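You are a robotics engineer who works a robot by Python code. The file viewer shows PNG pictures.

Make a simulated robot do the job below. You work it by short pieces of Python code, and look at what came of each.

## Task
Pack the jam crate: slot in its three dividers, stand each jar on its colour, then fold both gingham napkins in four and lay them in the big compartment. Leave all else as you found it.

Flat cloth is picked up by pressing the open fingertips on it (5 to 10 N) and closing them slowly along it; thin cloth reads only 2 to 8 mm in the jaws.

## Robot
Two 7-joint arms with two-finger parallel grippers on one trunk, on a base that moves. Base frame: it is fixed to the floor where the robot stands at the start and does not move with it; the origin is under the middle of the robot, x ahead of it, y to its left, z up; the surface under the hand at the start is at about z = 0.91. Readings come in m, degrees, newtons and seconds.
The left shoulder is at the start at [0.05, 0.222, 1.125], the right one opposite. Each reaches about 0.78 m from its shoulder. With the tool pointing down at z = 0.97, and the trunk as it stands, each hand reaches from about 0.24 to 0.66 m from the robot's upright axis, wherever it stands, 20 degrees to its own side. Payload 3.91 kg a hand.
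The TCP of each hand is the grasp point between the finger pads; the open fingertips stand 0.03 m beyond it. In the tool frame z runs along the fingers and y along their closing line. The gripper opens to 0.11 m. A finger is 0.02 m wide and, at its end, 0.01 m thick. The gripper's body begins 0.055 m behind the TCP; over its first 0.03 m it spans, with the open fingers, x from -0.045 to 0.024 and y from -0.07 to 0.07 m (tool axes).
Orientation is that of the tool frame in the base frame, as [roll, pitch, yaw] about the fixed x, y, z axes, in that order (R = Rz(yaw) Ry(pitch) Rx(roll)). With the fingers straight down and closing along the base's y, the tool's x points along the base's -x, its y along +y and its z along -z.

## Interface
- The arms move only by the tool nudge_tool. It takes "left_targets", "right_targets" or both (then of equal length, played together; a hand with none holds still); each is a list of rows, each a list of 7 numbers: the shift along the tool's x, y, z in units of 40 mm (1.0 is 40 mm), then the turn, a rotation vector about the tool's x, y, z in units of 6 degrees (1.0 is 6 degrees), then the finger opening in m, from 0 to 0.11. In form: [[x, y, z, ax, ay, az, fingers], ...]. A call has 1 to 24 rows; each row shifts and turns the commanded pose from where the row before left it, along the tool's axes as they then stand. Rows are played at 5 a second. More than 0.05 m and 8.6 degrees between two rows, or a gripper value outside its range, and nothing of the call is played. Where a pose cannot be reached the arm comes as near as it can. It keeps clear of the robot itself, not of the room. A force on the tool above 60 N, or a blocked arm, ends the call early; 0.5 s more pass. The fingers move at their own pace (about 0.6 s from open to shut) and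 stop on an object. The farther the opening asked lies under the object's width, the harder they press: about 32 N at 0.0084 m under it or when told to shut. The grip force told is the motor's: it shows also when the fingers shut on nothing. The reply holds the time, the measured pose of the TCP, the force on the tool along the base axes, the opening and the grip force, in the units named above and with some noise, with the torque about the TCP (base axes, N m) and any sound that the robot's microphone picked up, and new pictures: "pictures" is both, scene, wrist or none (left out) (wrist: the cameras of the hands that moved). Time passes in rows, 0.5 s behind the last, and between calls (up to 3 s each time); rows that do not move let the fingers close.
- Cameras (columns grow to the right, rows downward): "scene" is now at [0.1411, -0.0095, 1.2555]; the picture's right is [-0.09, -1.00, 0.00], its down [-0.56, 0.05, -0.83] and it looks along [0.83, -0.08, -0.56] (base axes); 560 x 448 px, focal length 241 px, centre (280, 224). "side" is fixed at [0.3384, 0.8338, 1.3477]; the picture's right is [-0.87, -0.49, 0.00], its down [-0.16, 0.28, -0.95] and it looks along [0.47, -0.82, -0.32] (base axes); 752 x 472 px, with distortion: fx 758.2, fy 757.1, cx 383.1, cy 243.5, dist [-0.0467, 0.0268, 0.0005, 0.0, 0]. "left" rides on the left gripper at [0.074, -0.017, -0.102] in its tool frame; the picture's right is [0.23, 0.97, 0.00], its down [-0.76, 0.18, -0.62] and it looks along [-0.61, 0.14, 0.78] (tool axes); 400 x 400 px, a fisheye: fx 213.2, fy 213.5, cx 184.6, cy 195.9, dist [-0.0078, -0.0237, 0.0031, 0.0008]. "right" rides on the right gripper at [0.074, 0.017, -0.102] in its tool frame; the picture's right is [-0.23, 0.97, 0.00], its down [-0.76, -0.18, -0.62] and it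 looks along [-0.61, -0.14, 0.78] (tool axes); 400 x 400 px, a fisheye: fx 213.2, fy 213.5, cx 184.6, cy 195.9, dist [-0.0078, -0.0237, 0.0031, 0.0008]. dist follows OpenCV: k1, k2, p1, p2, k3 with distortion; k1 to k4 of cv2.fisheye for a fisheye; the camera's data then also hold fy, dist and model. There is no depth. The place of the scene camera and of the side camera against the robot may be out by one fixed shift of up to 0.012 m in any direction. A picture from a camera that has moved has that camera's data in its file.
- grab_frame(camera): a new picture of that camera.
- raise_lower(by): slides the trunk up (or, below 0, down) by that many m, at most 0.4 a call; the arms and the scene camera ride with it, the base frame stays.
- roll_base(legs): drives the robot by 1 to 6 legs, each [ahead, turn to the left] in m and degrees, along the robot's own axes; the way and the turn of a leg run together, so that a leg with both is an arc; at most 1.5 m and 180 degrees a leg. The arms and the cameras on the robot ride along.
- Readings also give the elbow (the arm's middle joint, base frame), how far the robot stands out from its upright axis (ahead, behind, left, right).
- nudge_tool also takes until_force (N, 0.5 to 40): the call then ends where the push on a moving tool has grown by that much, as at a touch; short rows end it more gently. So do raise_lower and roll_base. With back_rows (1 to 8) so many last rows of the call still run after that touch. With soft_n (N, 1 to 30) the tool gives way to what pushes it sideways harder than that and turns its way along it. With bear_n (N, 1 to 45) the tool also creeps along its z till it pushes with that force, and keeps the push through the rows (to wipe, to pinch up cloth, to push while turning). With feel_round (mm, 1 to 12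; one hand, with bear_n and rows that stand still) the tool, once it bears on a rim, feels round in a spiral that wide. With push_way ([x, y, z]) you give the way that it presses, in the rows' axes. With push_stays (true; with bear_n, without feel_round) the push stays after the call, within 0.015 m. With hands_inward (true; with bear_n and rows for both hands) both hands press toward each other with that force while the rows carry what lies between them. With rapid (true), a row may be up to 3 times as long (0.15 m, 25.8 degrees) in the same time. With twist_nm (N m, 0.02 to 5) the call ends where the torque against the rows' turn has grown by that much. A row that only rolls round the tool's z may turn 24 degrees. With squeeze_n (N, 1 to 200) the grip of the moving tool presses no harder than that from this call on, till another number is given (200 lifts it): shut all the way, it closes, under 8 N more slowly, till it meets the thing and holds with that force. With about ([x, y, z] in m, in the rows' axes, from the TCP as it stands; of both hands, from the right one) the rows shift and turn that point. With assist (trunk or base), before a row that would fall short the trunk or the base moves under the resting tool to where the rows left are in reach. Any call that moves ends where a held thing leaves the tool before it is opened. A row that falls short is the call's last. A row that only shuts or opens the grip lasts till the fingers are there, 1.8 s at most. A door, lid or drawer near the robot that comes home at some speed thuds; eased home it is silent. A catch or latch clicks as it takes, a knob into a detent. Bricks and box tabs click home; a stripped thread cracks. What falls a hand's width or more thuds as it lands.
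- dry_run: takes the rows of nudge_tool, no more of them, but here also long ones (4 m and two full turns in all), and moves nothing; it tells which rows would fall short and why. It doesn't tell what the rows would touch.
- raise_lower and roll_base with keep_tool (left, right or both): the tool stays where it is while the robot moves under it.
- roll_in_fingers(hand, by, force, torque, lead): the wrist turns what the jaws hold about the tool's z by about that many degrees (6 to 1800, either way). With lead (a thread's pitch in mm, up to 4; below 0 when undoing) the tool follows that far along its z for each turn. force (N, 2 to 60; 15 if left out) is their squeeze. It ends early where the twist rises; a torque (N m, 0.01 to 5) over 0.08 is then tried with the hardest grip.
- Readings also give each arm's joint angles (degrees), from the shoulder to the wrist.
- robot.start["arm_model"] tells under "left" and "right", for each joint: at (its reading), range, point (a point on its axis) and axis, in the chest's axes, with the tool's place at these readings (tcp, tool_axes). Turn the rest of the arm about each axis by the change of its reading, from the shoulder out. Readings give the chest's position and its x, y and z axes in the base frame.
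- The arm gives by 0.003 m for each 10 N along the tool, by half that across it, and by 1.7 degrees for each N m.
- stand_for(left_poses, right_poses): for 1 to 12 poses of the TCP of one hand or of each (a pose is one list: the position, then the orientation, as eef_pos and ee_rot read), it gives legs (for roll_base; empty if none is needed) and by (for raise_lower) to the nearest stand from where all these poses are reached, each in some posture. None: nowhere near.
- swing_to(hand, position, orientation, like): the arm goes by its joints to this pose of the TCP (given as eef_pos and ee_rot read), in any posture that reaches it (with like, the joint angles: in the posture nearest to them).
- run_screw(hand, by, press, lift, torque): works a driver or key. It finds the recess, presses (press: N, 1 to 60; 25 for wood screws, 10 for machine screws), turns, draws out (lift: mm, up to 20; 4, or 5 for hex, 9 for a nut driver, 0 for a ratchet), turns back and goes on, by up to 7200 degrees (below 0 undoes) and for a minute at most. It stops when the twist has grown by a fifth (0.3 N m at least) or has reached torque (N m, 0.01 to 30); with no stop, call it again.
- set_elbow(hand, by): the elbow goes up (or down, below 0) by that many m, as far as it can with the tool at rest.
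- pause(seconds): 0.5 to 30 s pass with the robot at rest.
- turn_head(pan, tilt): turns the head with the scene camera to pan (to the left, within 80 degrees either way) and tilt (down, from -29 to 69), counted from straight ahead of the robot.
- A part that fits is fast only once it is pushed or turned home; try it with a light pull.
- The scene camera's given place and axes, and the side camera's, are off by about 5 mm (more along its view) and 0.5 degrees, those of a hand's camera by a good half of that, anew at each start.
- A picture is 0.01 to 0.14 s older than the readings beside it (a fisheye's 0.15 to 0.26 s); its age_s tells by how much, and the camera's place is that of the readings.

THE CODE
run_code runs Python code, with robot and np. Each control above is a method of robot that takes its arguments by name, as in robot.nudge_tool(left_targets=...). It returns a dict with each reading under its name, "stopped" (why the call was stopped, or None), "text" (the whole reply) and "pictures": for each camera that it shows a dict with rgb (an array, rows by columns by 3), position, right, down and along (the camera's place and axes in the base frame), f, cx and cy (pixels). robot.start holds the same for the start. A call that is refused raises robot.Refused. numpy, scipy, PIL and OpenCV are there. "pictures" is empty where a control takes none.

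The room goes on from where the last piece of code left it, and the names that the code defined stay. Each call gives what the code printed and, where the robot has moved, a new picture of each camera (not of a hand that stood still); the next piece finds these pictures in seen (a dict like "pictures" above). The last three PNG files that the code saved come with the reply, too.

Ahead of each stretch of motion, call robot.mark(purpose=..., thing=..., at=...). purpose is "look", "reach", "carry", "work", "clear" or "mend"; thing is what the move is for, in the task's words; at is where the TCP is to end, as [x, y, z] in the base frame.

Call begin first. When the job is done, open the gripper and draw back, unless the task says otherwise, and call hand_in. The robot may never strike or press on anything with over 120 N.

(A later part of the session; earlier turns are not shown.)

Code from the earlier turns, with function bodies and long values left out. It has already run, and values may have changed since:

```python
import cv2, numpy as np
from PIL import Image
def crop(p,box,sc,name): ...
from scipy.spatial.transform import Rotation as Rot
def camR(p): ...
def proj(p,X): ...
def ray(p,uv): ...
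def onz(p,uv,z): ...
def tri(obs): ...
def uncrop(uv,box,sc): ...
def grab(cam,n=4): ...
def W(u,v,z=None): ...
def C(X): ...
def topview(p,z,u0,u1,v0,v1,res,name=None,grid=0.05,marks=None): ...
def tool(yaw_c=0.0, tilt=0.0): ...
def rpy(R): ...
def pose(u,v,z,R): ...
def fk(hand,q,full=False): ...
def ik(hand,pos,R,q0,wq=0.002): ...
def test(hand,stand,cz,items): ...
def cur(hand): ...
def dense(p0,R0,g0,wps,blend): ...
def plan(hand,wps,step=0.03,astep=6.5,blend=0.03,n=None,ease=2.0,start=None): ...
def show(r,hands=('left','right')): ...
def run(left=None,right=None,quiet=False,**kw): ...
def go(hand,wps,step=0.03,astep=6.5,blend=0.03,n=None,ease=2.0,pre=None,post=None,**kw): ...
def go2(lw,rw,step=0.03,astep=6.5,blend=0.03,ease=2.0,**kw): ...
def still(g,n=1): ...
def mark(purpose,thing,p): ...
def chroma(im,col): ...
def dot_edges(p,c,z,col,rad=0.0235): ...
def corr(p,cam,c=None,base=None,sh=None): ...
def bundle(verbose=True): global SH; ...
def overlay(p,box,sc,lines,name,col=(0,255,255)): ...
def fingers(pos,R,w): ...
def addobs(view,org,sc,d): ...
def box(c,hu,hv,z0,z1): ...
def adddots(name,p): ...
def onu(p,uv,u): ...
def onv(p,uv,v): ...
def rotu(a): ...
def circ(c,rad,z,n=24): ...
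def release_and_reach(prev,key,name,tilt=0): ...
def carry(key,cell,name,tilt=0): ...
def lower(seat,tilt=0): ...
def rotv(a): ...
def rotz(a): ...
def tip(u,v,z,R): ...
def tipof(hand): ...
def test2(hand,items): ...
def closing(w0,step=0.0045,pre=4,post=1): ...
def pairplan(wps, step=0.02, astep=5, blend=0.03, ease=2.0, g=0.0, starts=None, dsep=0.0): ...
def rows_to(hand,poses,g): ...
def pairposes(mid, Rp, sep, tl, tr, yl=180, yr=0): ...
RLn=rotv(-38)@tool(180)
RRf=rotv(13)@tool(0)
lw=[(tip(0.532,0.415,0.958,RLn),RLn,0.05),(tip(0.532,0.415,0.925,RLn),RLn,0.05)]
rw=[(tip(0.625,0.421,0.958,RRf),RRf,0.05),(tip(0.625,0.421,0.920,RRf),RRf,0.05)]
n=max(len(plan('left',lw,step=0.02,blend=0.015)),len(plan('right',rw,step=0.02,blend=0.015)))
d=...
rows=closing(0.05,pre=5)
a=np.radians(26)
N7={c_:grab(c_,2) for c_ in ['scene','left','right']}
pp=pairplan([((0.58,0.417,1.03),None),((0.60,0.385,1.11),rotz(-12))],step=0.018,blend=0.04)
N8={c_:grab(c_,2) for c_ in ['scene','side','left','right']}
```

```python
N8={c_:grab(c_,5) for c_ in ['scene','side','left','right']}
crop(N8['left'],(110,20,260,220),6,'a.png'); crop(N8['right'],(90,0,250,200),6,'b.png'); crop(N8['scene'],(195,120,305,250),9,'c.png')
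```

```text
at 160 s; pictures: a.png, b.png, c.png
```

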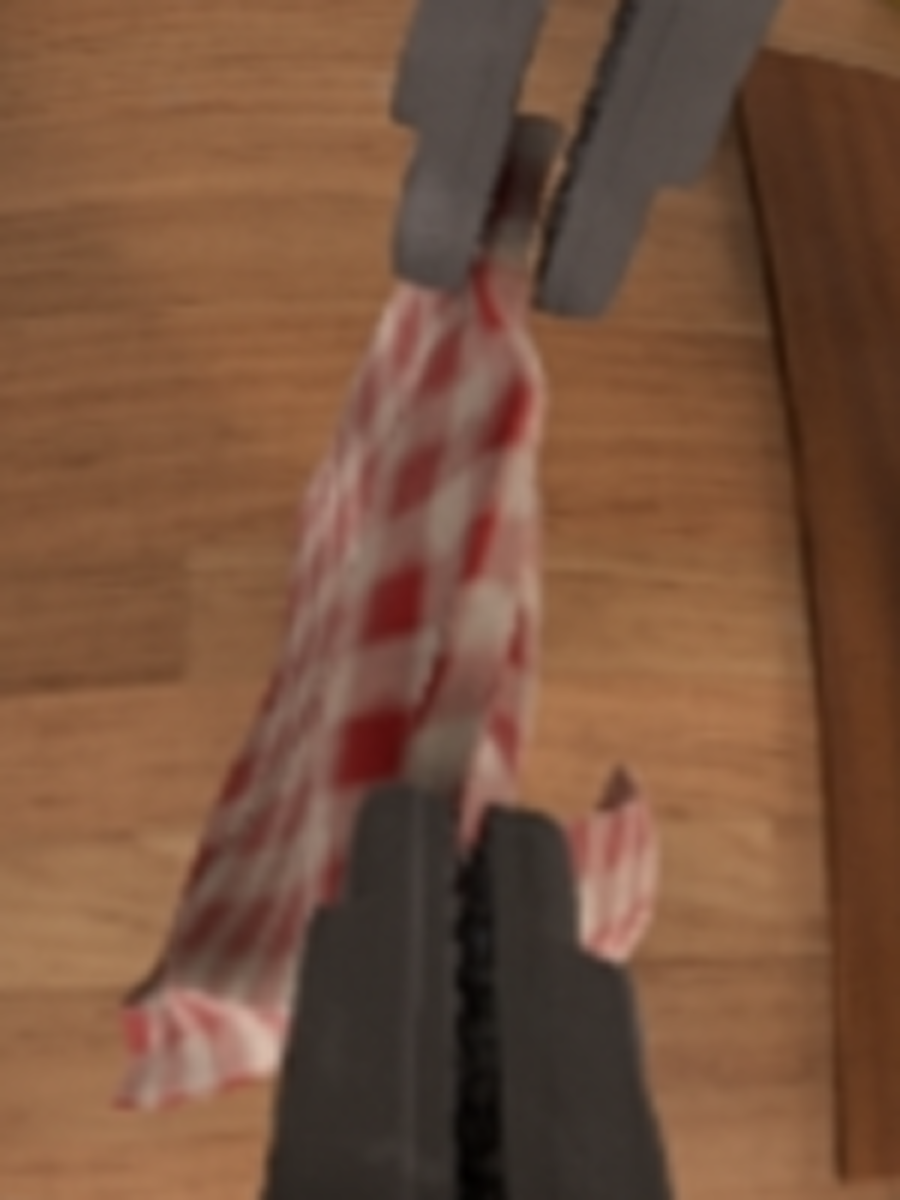

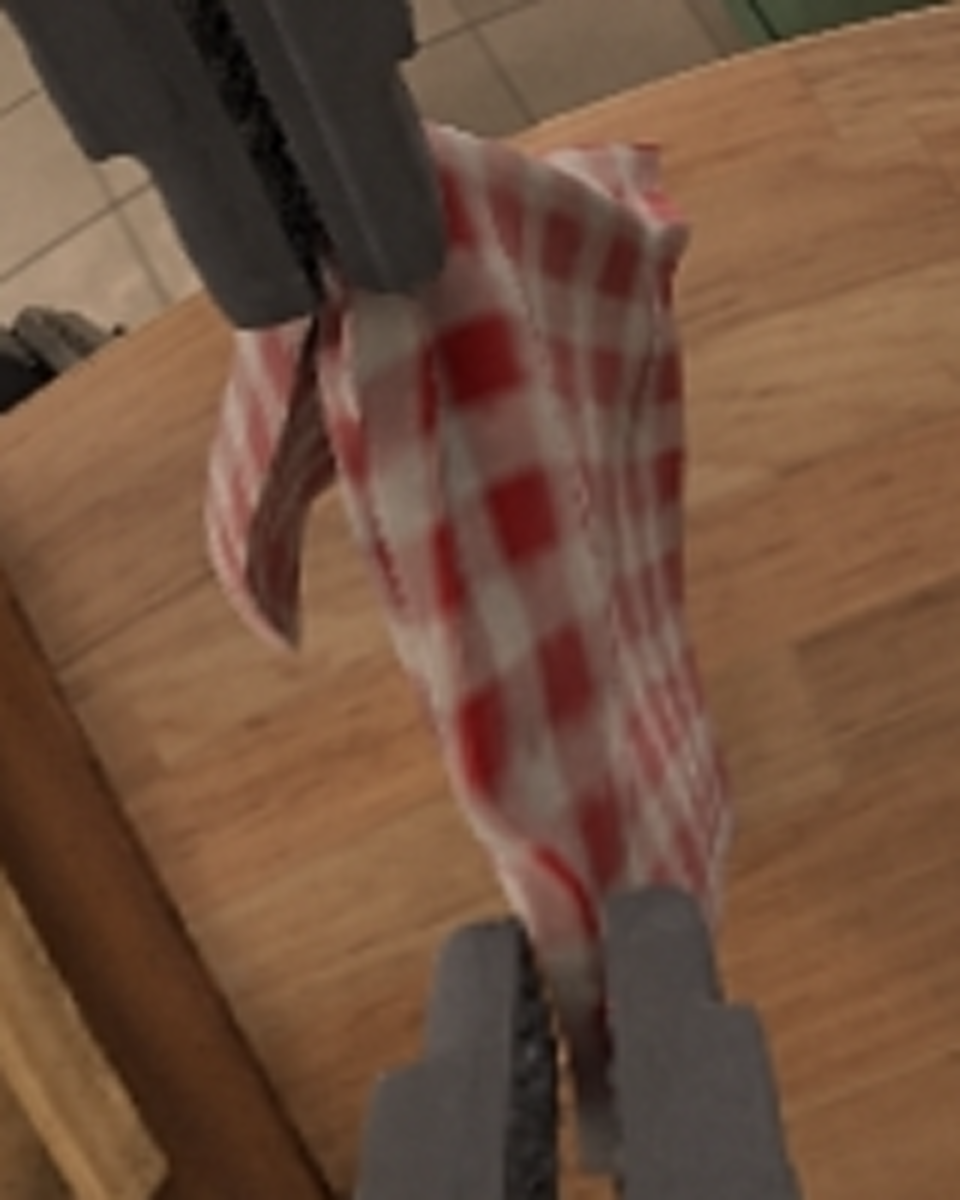

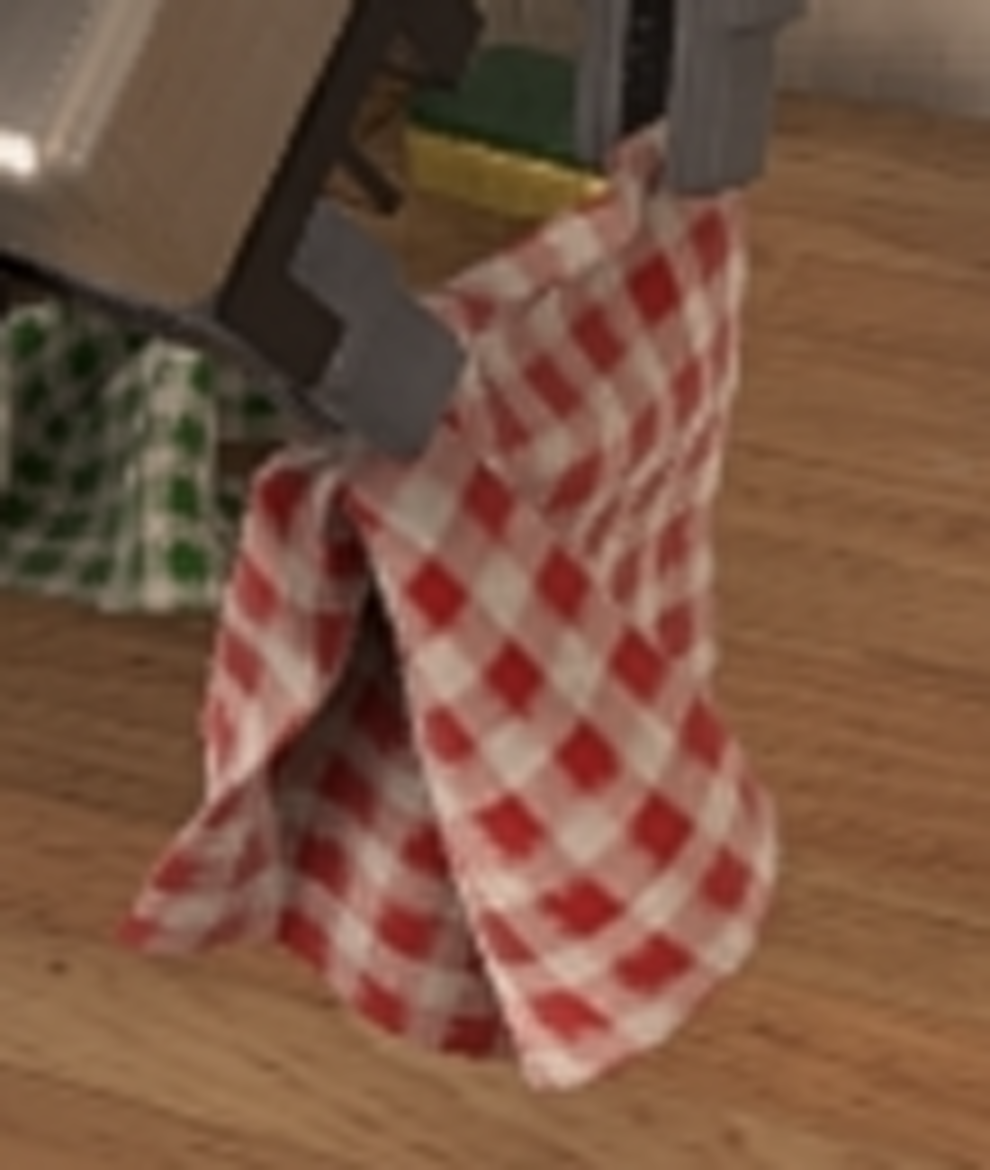

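```python
pl_,pr_,ps_,pd_=[corr(N8[k],k) for k in ['left','right','scene','side']]
UL=lambda uv:uncrop(uv,(110,20),6); UR=lambda uv:uncrop(uv,(90,0),6); US_=lambda uv:uncrop(uv,(195,120),9)
def T(*o):
    X,e=tri(list(o)); return C(X),e
for cand in [(770,830),(550,1085),(740,960)]:
    print(cand,T((pl_,UL((622,765))),(pr_,UR((297,648))),(ps_,US_(cand))))
print('flap tip LR',T((pl_,UL((622,765))),(pr_,UR((297,648)))))
X=tri([(pl_,UL((622,765))),(pr_,UR((297,648)))])[0]; print((proj(ps_,X)[0]-[195,120])*9)
print('left corner',T((pl_,UL((117,1105))),(pr_,UR((657,148))),(ps_,US_((120,935)))))
print('left corner top',T((pl_,UL((125,1000))),(pr_,UR((688,232)))))
print('side lowest',onv(pd_,uncrop([(475,637),(520,607),(445,588),(632,520)],(250,180),3),0.40))
print('scene lowest on v=0.36', onv(ps_,US_([(550,1085),(770,830)]),0.36), onu(ps_,US_([(550,1085),(770,830)]),0.55))
```

```text
(770, 830) (array([0.5881, 0.3412, 0.9992]), [array([-1.9,  1.9]), array([0. , 0.3]), array([ 1.5, -0.9])])
(550, 1085) (array([0.5753, 0.3469, 0.9661]), [array([-11.6,  15.2]), array([  6.1, -11.2]), array([ 20.7, -12. ])])
(740, 960) (array([0.5863, 0.3379, 0.9727]), [array([-4.6,  6.7]), array([ 2.4, -0.7]), array([ 6.2, -3.6])])
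flap tip LR (array([0.5883, 0.343 , 1.0105]), [array([-0.9, -0.1]), array([-1. ,  0.4])])
[771.2673 771.1853]
left corner (array([0.5214, 0.4472, 0.9962]), [array([-1.4,  1. ]), array([ 0. , -0.1]), array([ 1.4, -0.1])])
left corner top (array([0.5437, 0.4425, 1.0056]), [array([-0.5, -0.1]), array([-0.5,  0.1])])
side lowest [[0.5624 0.4    0.9384]
 [0.5409 0.4    0.9587]
 [0.5774 0.4    0.9515]
 [0.4926 0.4    1.0089]]
scene lowest on v=0.36 [[0.5163 0.36   0.9922]
 [0.6325 0.36   0.9529]] [[0.55   0.3784 0.9481]
 [0.55   0.3304 1.0334]]
at 160 s; pictures: none, as the robot has not moved
```

```python
Pq=[[W(0.5214,0.4472,0.9962)],[W(0.5437,0.4425,1.0056)],[W(0.588,0.342,1.005)],[W(0.65,0.38,0.985)]]
overlay(pd_,(360,320,480,410),11,Pq,'a.png')
# rays of side-view features drawn into the scene view
L=[]
for uv in uncrop([(475,637),(520,607),(445,588),(632,520)],(250,180),3):
    L.append([W(*onv(pd_,[uv],v)[0]) for v in (0.33,0.47)]); L.append([W(*onv(pd_,[uv],0.40)[0])])
overlay(ps_,(195,120,305,260),8,L,'b.png')
```

```text
at 160 s; pictures: a.png, b.png
```

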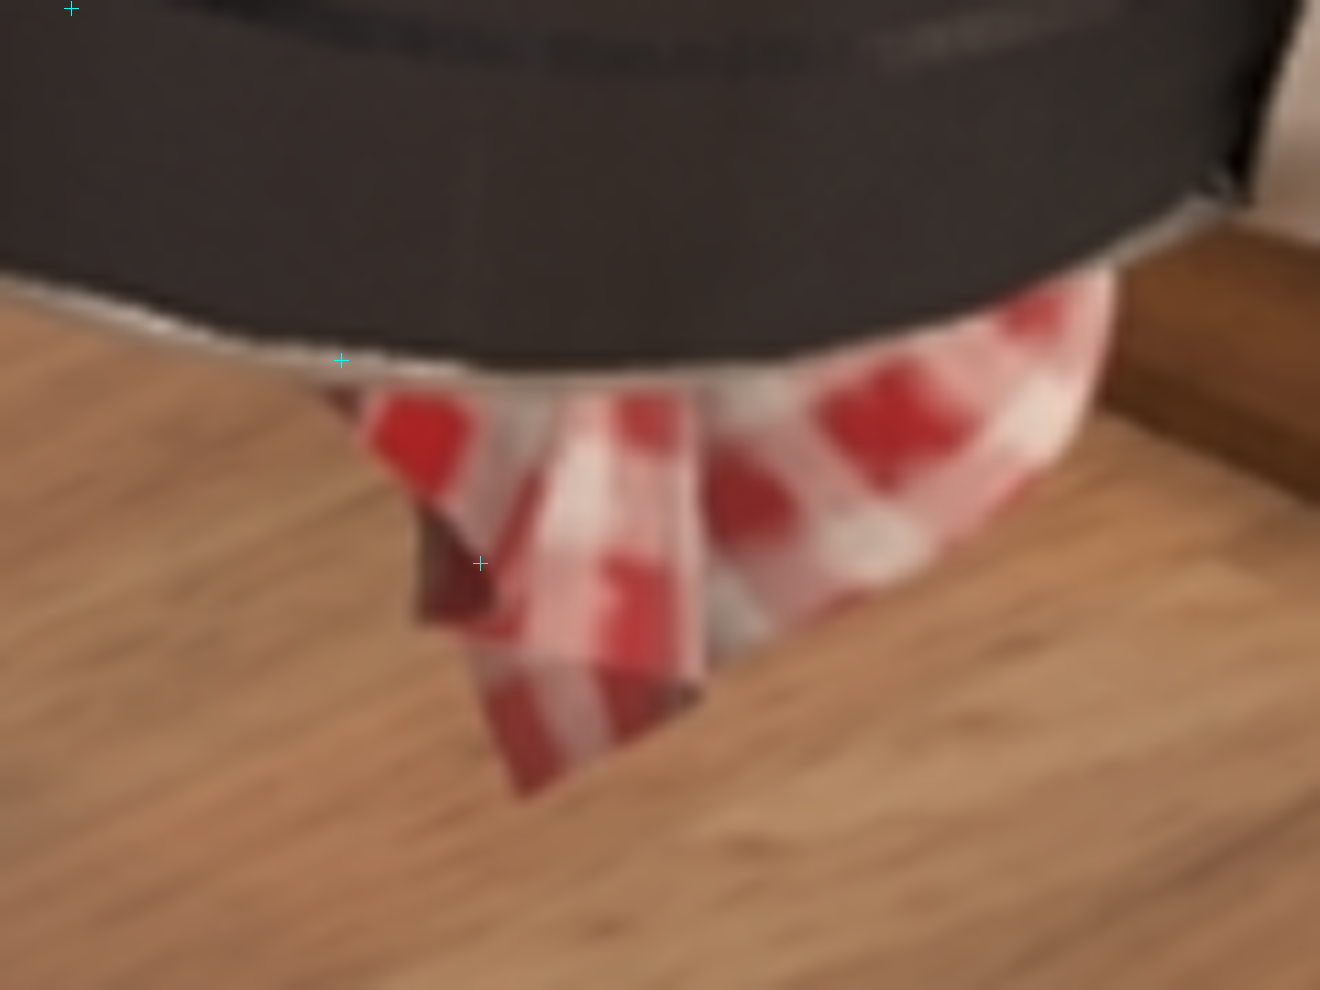

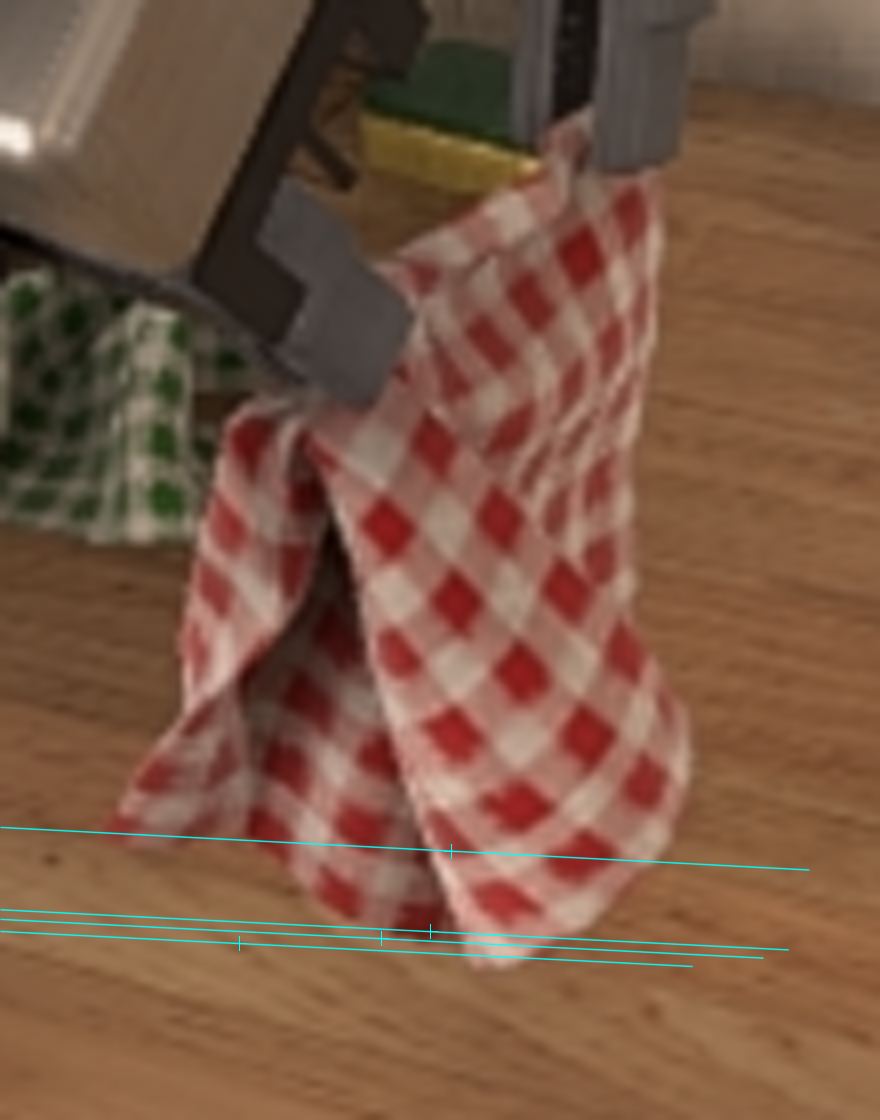

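```python
mark('mend','the red napkin',tip(0.53,0.365,0.93,tool(-90)))
Rz_=rotz(-82)
pp=pairplan([((0.675,0.412,1.10),rotv(-12)@Rz_),((0.67,0.412,1.05),rotv(-12)@Rz_),((0.60,0.412,0.985),rotv(-14)@Rz_),((0.53,0.412,0.928),rotv(-16)@Rz_)],step=0.018,astep=6,blend=0.025)
n=len(pp['left']); print(n)
def dry(pp):
    n=len(pp['left'] if pp.get('left') is not None else pp['right']); k=int(np.ceil(n/24)); out={}
    for h in pp:
        if pp[h] is None: continue
        p,R=cur(h); P=[]
        for row in pp[h]:
            p=p+R@np.array(row[:3])*0.04; R=R@Rot.from_rotvec(np.radians(np.array(row[3:6])*6)).as_matrix(); P.append((p,R))
        out[h+'_targets']=rows_to(h,P[::-1][::k][::-1],pp[h][-1][6])
    return robot.dry_run(**out)['text']
d=dry(pp); print(d)
if 'every row' in d:
    r=run(**pp); print(tipof('left'),tipof('right'))
    N9={c_:grab(c_,3) for c_ in ['scene','left','right']}
    a=topview(corr(N9['left'],'left'),0.914,0.46,0.76,0.26,0.62,0.0005,None,0.02)
    b=topview(corr(N9['right'],'right'),0.914,0.46,0.76,0.26,0.62,0.0005,None,0.02)
    Image.fromarray(np.hstack([a,b])).save('a.png')
```

```text
29
every row is in reach
left uvz [0.5229 0.4755 0.9526] rot [-6.5 39.  78.2] F [ 1.1 -0.7  0.5] T [ 0.22 -0.12 -0.1 ] w 0.0024 gf 32.4 q [ 66.  55. -77. 102. -72.  62. -82.]
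right uvz [0.522  0.3614 0.9541] rot [ 19.7   8.4 -90.4] F [ 0.8 -0.6 -1.6] T [-0.02  0.1   0.05] w 0.0022 gf 8.1 q [  96.   12. -108.  111. -113.   70.   37.]
  >> left joints allow a turn about the tool's z of: [90.0, -290.0]
  >> right joints allow a turn about the tool's z of: [180.0, -220.0]
  t 166.7 chest z 1.1937
[0.5282 0.4571 0.9294] [0.5304 0.3683 0.9262]
at 167 s; pictures: scene, right, left, side, a.png
```

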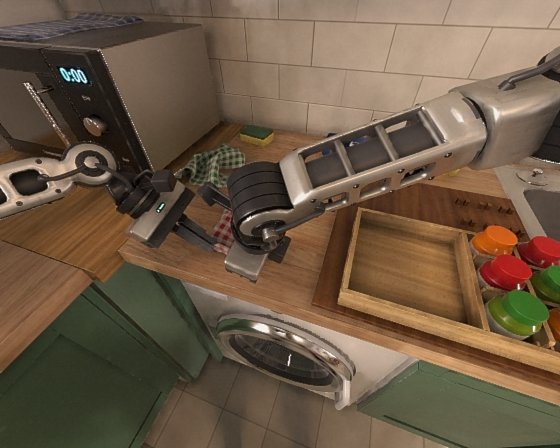

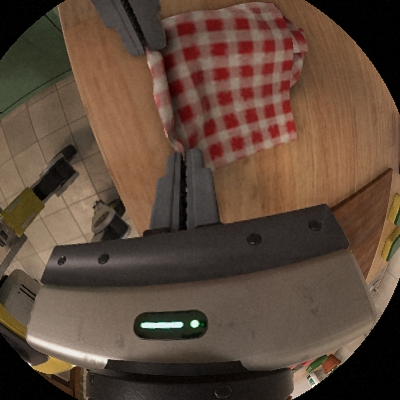

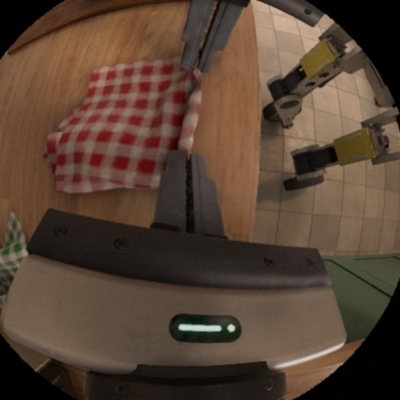

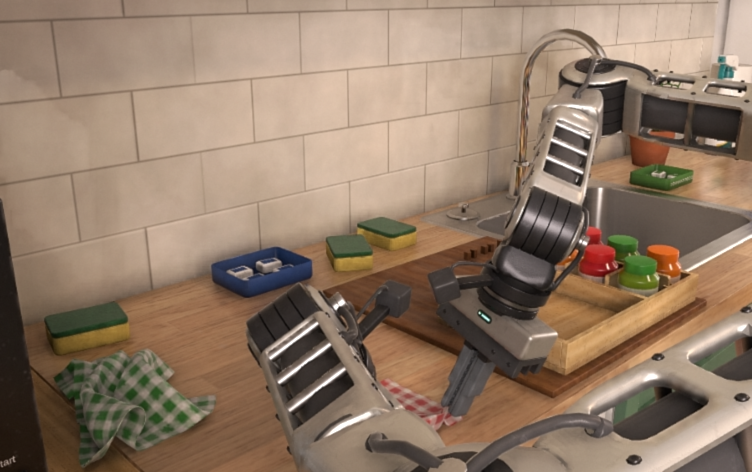

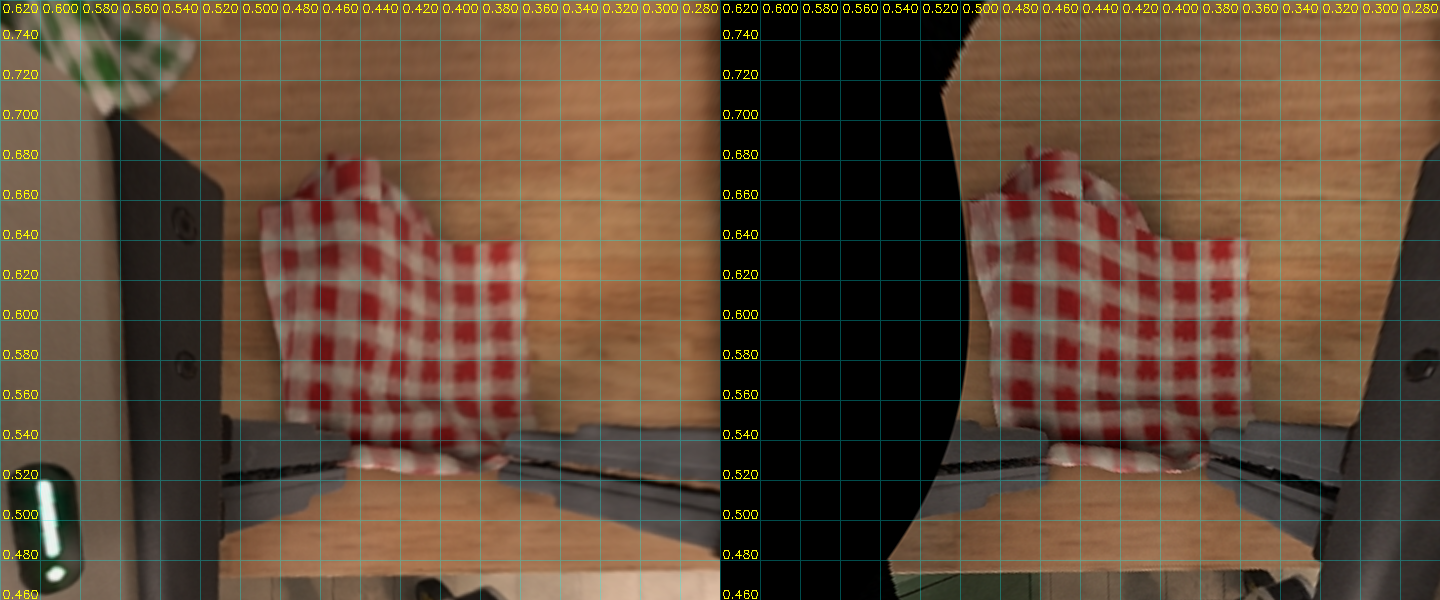

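```python
pl,Rl_=cur('left'); pr,Rr_=cur('right')
mark('mend','the red napkin',tip(0.625,0.381,0.914,tool(0)))
run(left=still(0.012)+still(0.022),right=still(0.012)+still(0.022),quiet=True)
R0=tool(0)
lw=[(pl-Rl_[:,2]*0.03+[0,0,0.01],None,0.024),(tip(0.60,0.44,0.975,tool(30)),tool(30),0.03),(tip(0.625,0.381,0.965,R0),R0,0.034),(tip(0.625,0.381,0.935,R0),R0,0.034)]
rw=[(pr-Rr_[:,2]*0.035+[0,0,0.01],None,0.024),(tip(0.56,0.26,1.0,tool(-60)),tool(-60),0.03),(tip(0.61,0.20,1.01,R0),R0,0.034)]
n=max(len(plan('left',lw,astep=7.5,step=0.022,blend=0.02)),len(plan('right',rw,astep=7.5,step=0.022,blend=0.02)))
pp=dict(left=plan('left',lw,astep=7.5,step=0.022,blend=0.02,n=n),right=plan('right',rw,astep=7.5,step=0.022,blend=0.02,n=n))
d=dry(pp); print(n,d)
if 'every row' in d:
    r=run(**pp)
    N10={c_:grab(c_,3) for c_ in ['scene','left','right','side']}
    a=topview(corr(N10['left'],'left'),0.913,0.48,0.72,0.30,0.54,0.00035,None,0.02,marks=[tipof('left')])
    b=topview(corr(N10['right'],'right'),0.913,0.48,0.72,0.30,0.54,0.00035,None,0.02)
    Image.fromarray(np.hstack([a,b])).save('a.png')
    crop(N10['right'],(240,20,400,200),6,'b.png')
```

```text
18 every row is in reach
left uvz [0.6244 0.3805 0.9647] rot [-0.1  0.4 -0.1] F [-0.8  1.9  2.5] T [-0.09 -0.09  0.07] w 0.0343 gf 0.0 q [  85.   12.  -90.   75.  -94.   88. -137.]
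right uvz [0.6098 0.1997 1.0396] rot [-0.1  0.3 -0.1] F [ 0.4 -0.5 -1.4] T [ 0.22  0.02 -0.14] w 0.0343 gf 0.0 q [102.  41. -98. 108. -81.  87. -94.]
  >> left joints allow a turn about the tool's z of: [30.0, -310.0]
  >> right joints allow a turn about the tool's z of: [270.0, -70.0]
  t 180.8 chest z 1.1937
at 181 s; pictures: scene, right, left, side, a.png, b.png
```

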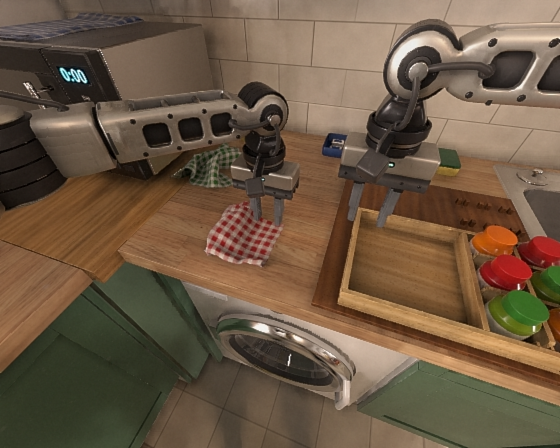

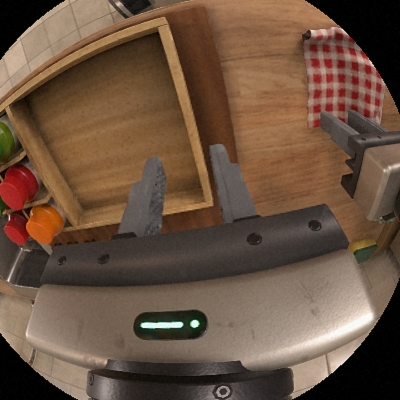

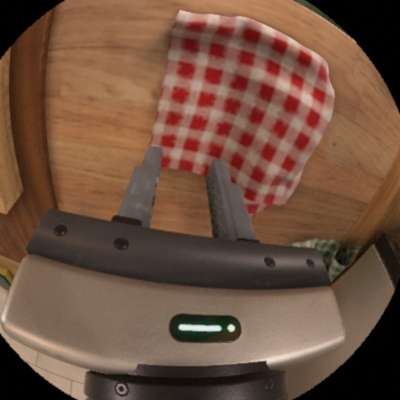

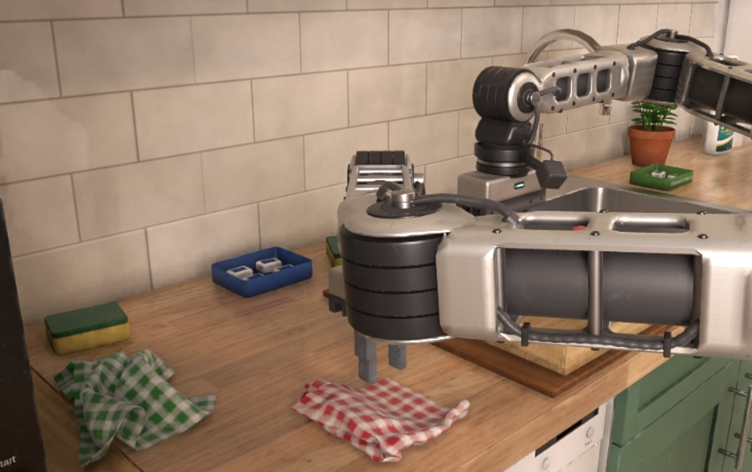

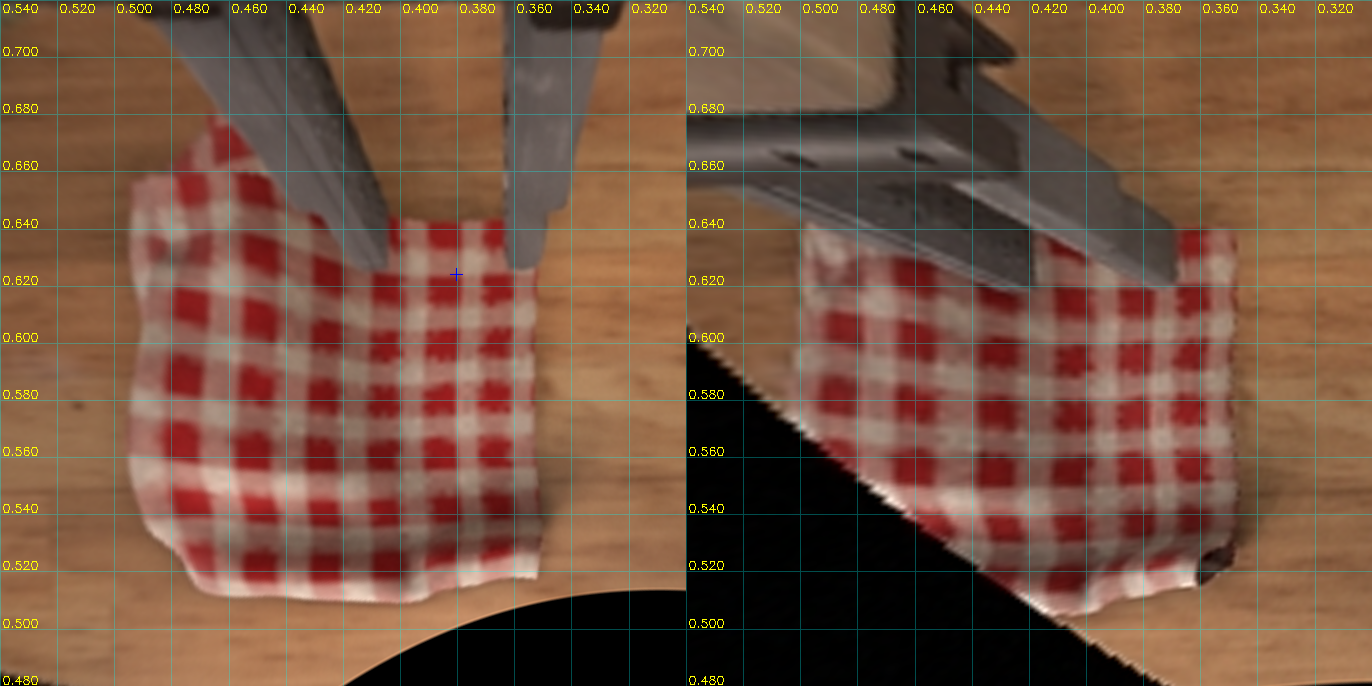

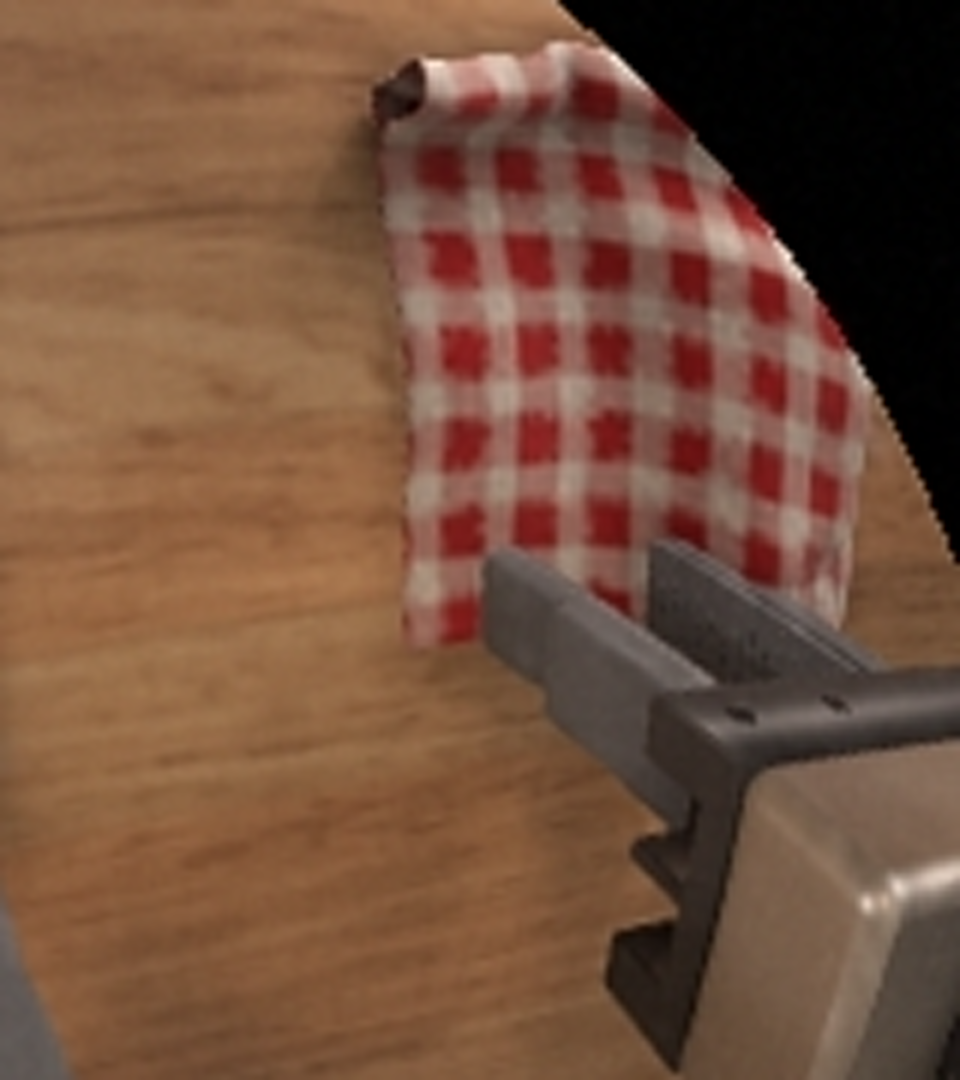

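```python
r=go('left',[(tip(0.631,0.379,0.9155,R0),R0,0.034)],step=0.01,ease=0.7,quiet=True)
r=run(left=closing(0.034,pre=3),bear_n=5)
r=go('left',[(tip(0.625,0.39,0.955,tool(10)),tool(10),0.0)],step=0.012,ease=1.0)
N11={c_:grab(c_,3) for c_ in ['scene','left','right','side']}
crop(N11['right'],(240,20,400,200),6,'a.png'); crop(N11['scene'],(190,170,310,280),8,'b.png'); crop(N11['side'],(280,330,480,472),5,'c.png')
```

```text
left uvz [0.6316 0.3791 0.9424] rot [ 0.5 -0.2 -0.1] F [-0.4  0.8  4.6] T [ 0.1  -0.06 -0.01] w 0.0 gf 19.6 q [  83.   10.  -91.   72.  -96.   86. -138.]
  >> left joints allow a turn about the tool's z of: [30.0, -310.0]
  t 184.6 chest z 1.1937
left uvz [0.6248 0.3908 0.9834] rot [-0.4  0.2 10.2] F [-0.6 -0.3 -1.2] T [ 0.22 -0.23 -0.07] w 0.0 gf 20.0 q [  86.   14.  -89.   76.  -93.   90. -127.]
  >> left joints allow a turn about the tool's z of: [40.0, -300.0]
  t 186.0 chest z 1.1937
at 186 s; pictures: scene, left, side, a.png, b.png, c.png
```

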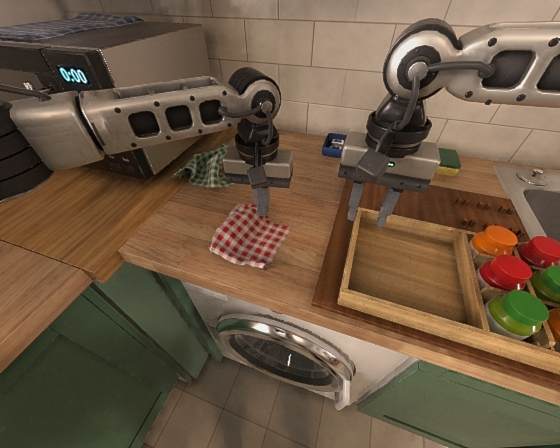

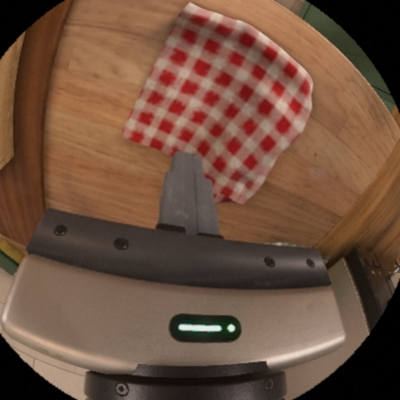

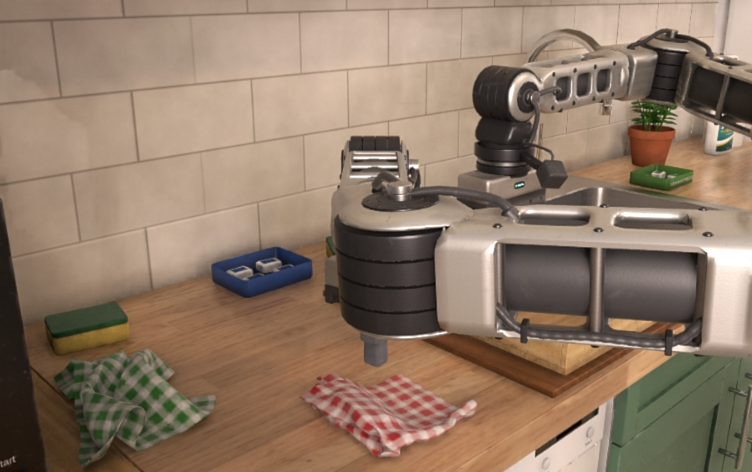

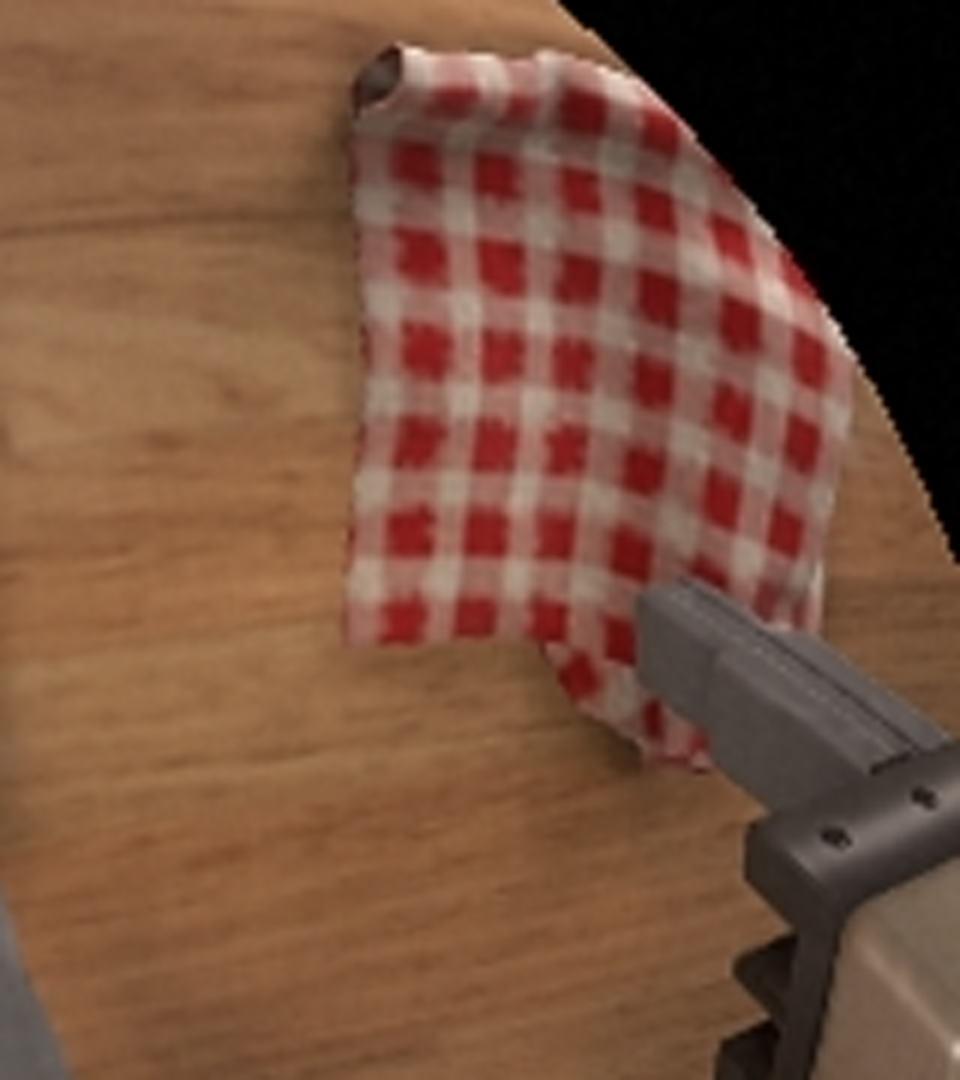

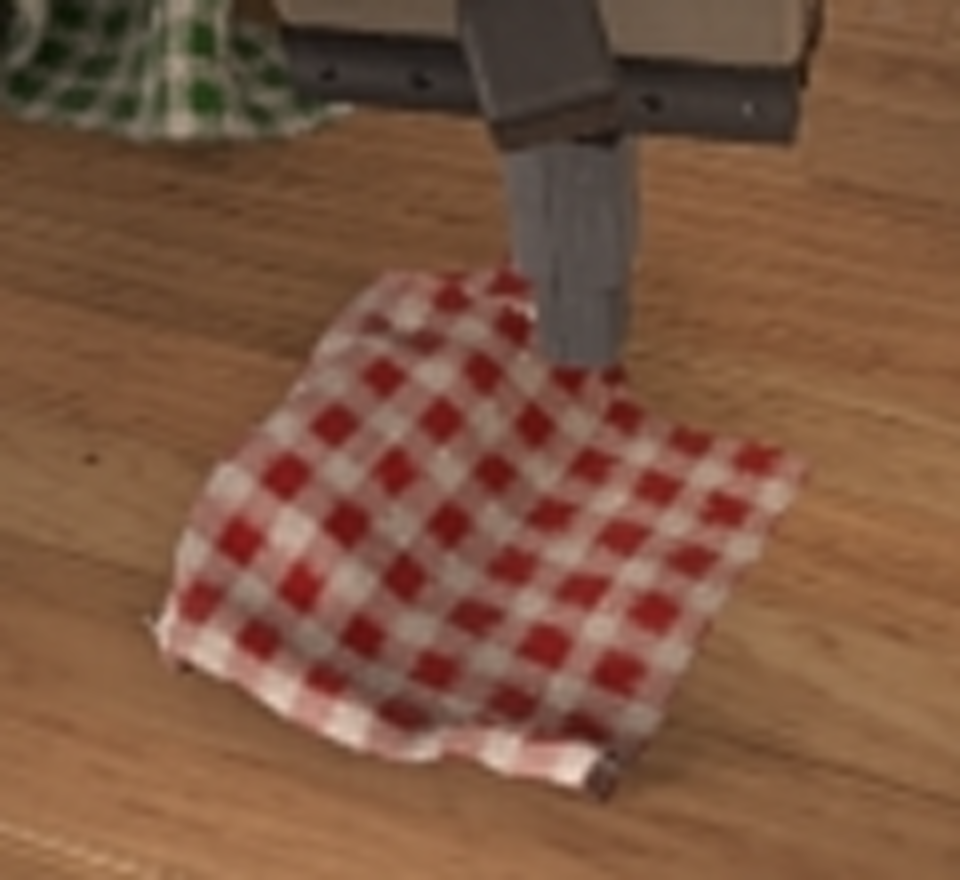

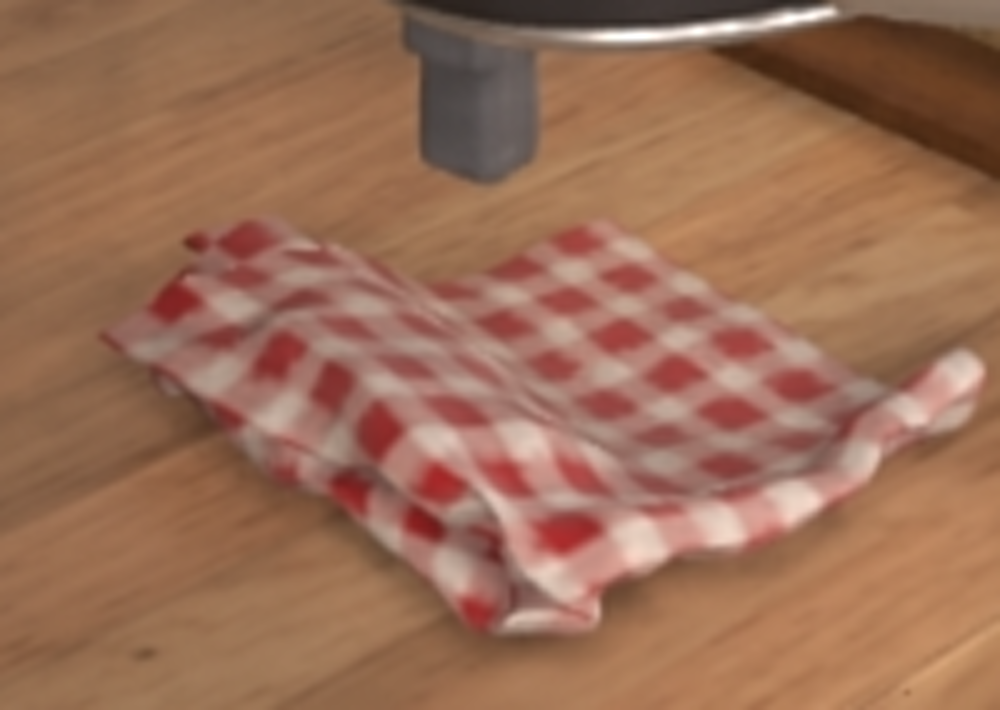

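```python
a=topview(corr(N11['left'],'left'),0.913,0.48,0.72,0.30,0.54,0.00035,None,0.02,marks=[(0.609,0.353)])
b=topview(corr(N11['right'],'right'),0.913,0.48,0.72,0.30,0.54,0.00035,None,0.02,marks=[(0.609,0.353)])
Image.fromarray(np.hstack([a,b])).save('a.png')
R90=tool(90)
mark('mend','the red napkin',tip(0.609,0.353,0.913,R90))
lw=[(tip(0.609,0.353,0.95,R90),R90,0.046),(tip(0.609,0.353,0.922,R90),R90,0.046)]
rw=[(tip(0.61,0.14,1.02,R0),R0,0.046)]
n=len(plan('left',lw,astep=7.5,step=0.018,blend=0.012))
rr=plan('right',rw,step=0.02); rr=rr+still(0.046,n-len(rr))
r=run(left=plan('left',lw,astep=7.5,step=0.018,blend=0.012),right=rr)
N12={c_:grab(c_,2) for c_ in ['left']}
topview(corr(N12['left'],'left'),0.913,0.48,0.72,0.30,0.54,0.00035,'b.png',0.02,marks=[tipof('left')])
```

```text
left uvz [0.6088 0.3525 0.9508] rot [-0.3 -0.2 90.1] F [0.3 1.7 1.6] T [-0.15 -0.05  0.01] w 0.047 gf 0.0 q [ 82.  10. -90.  79. -98.  88. -41.]
right uvz [0.6104 0.1401 1.05  ] rot [ 0.  -0.3  0.2] F [-0.  -0.5  0.1] T [-0.14 -0.02 -0.07] w 0.0462 gf 0.0 q [104.  53. -98. 115. -81.  90. -99.]
  >> left joints allow a turn about the tool's z of: [130.0, -220.0]
  >> right joints allow a turn about the tool's z of: [270.0, -70.0]
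  t 189.6 chest z 1.1937
at 190 s; pictures: scene, right, left, side, a.png, b.png
```

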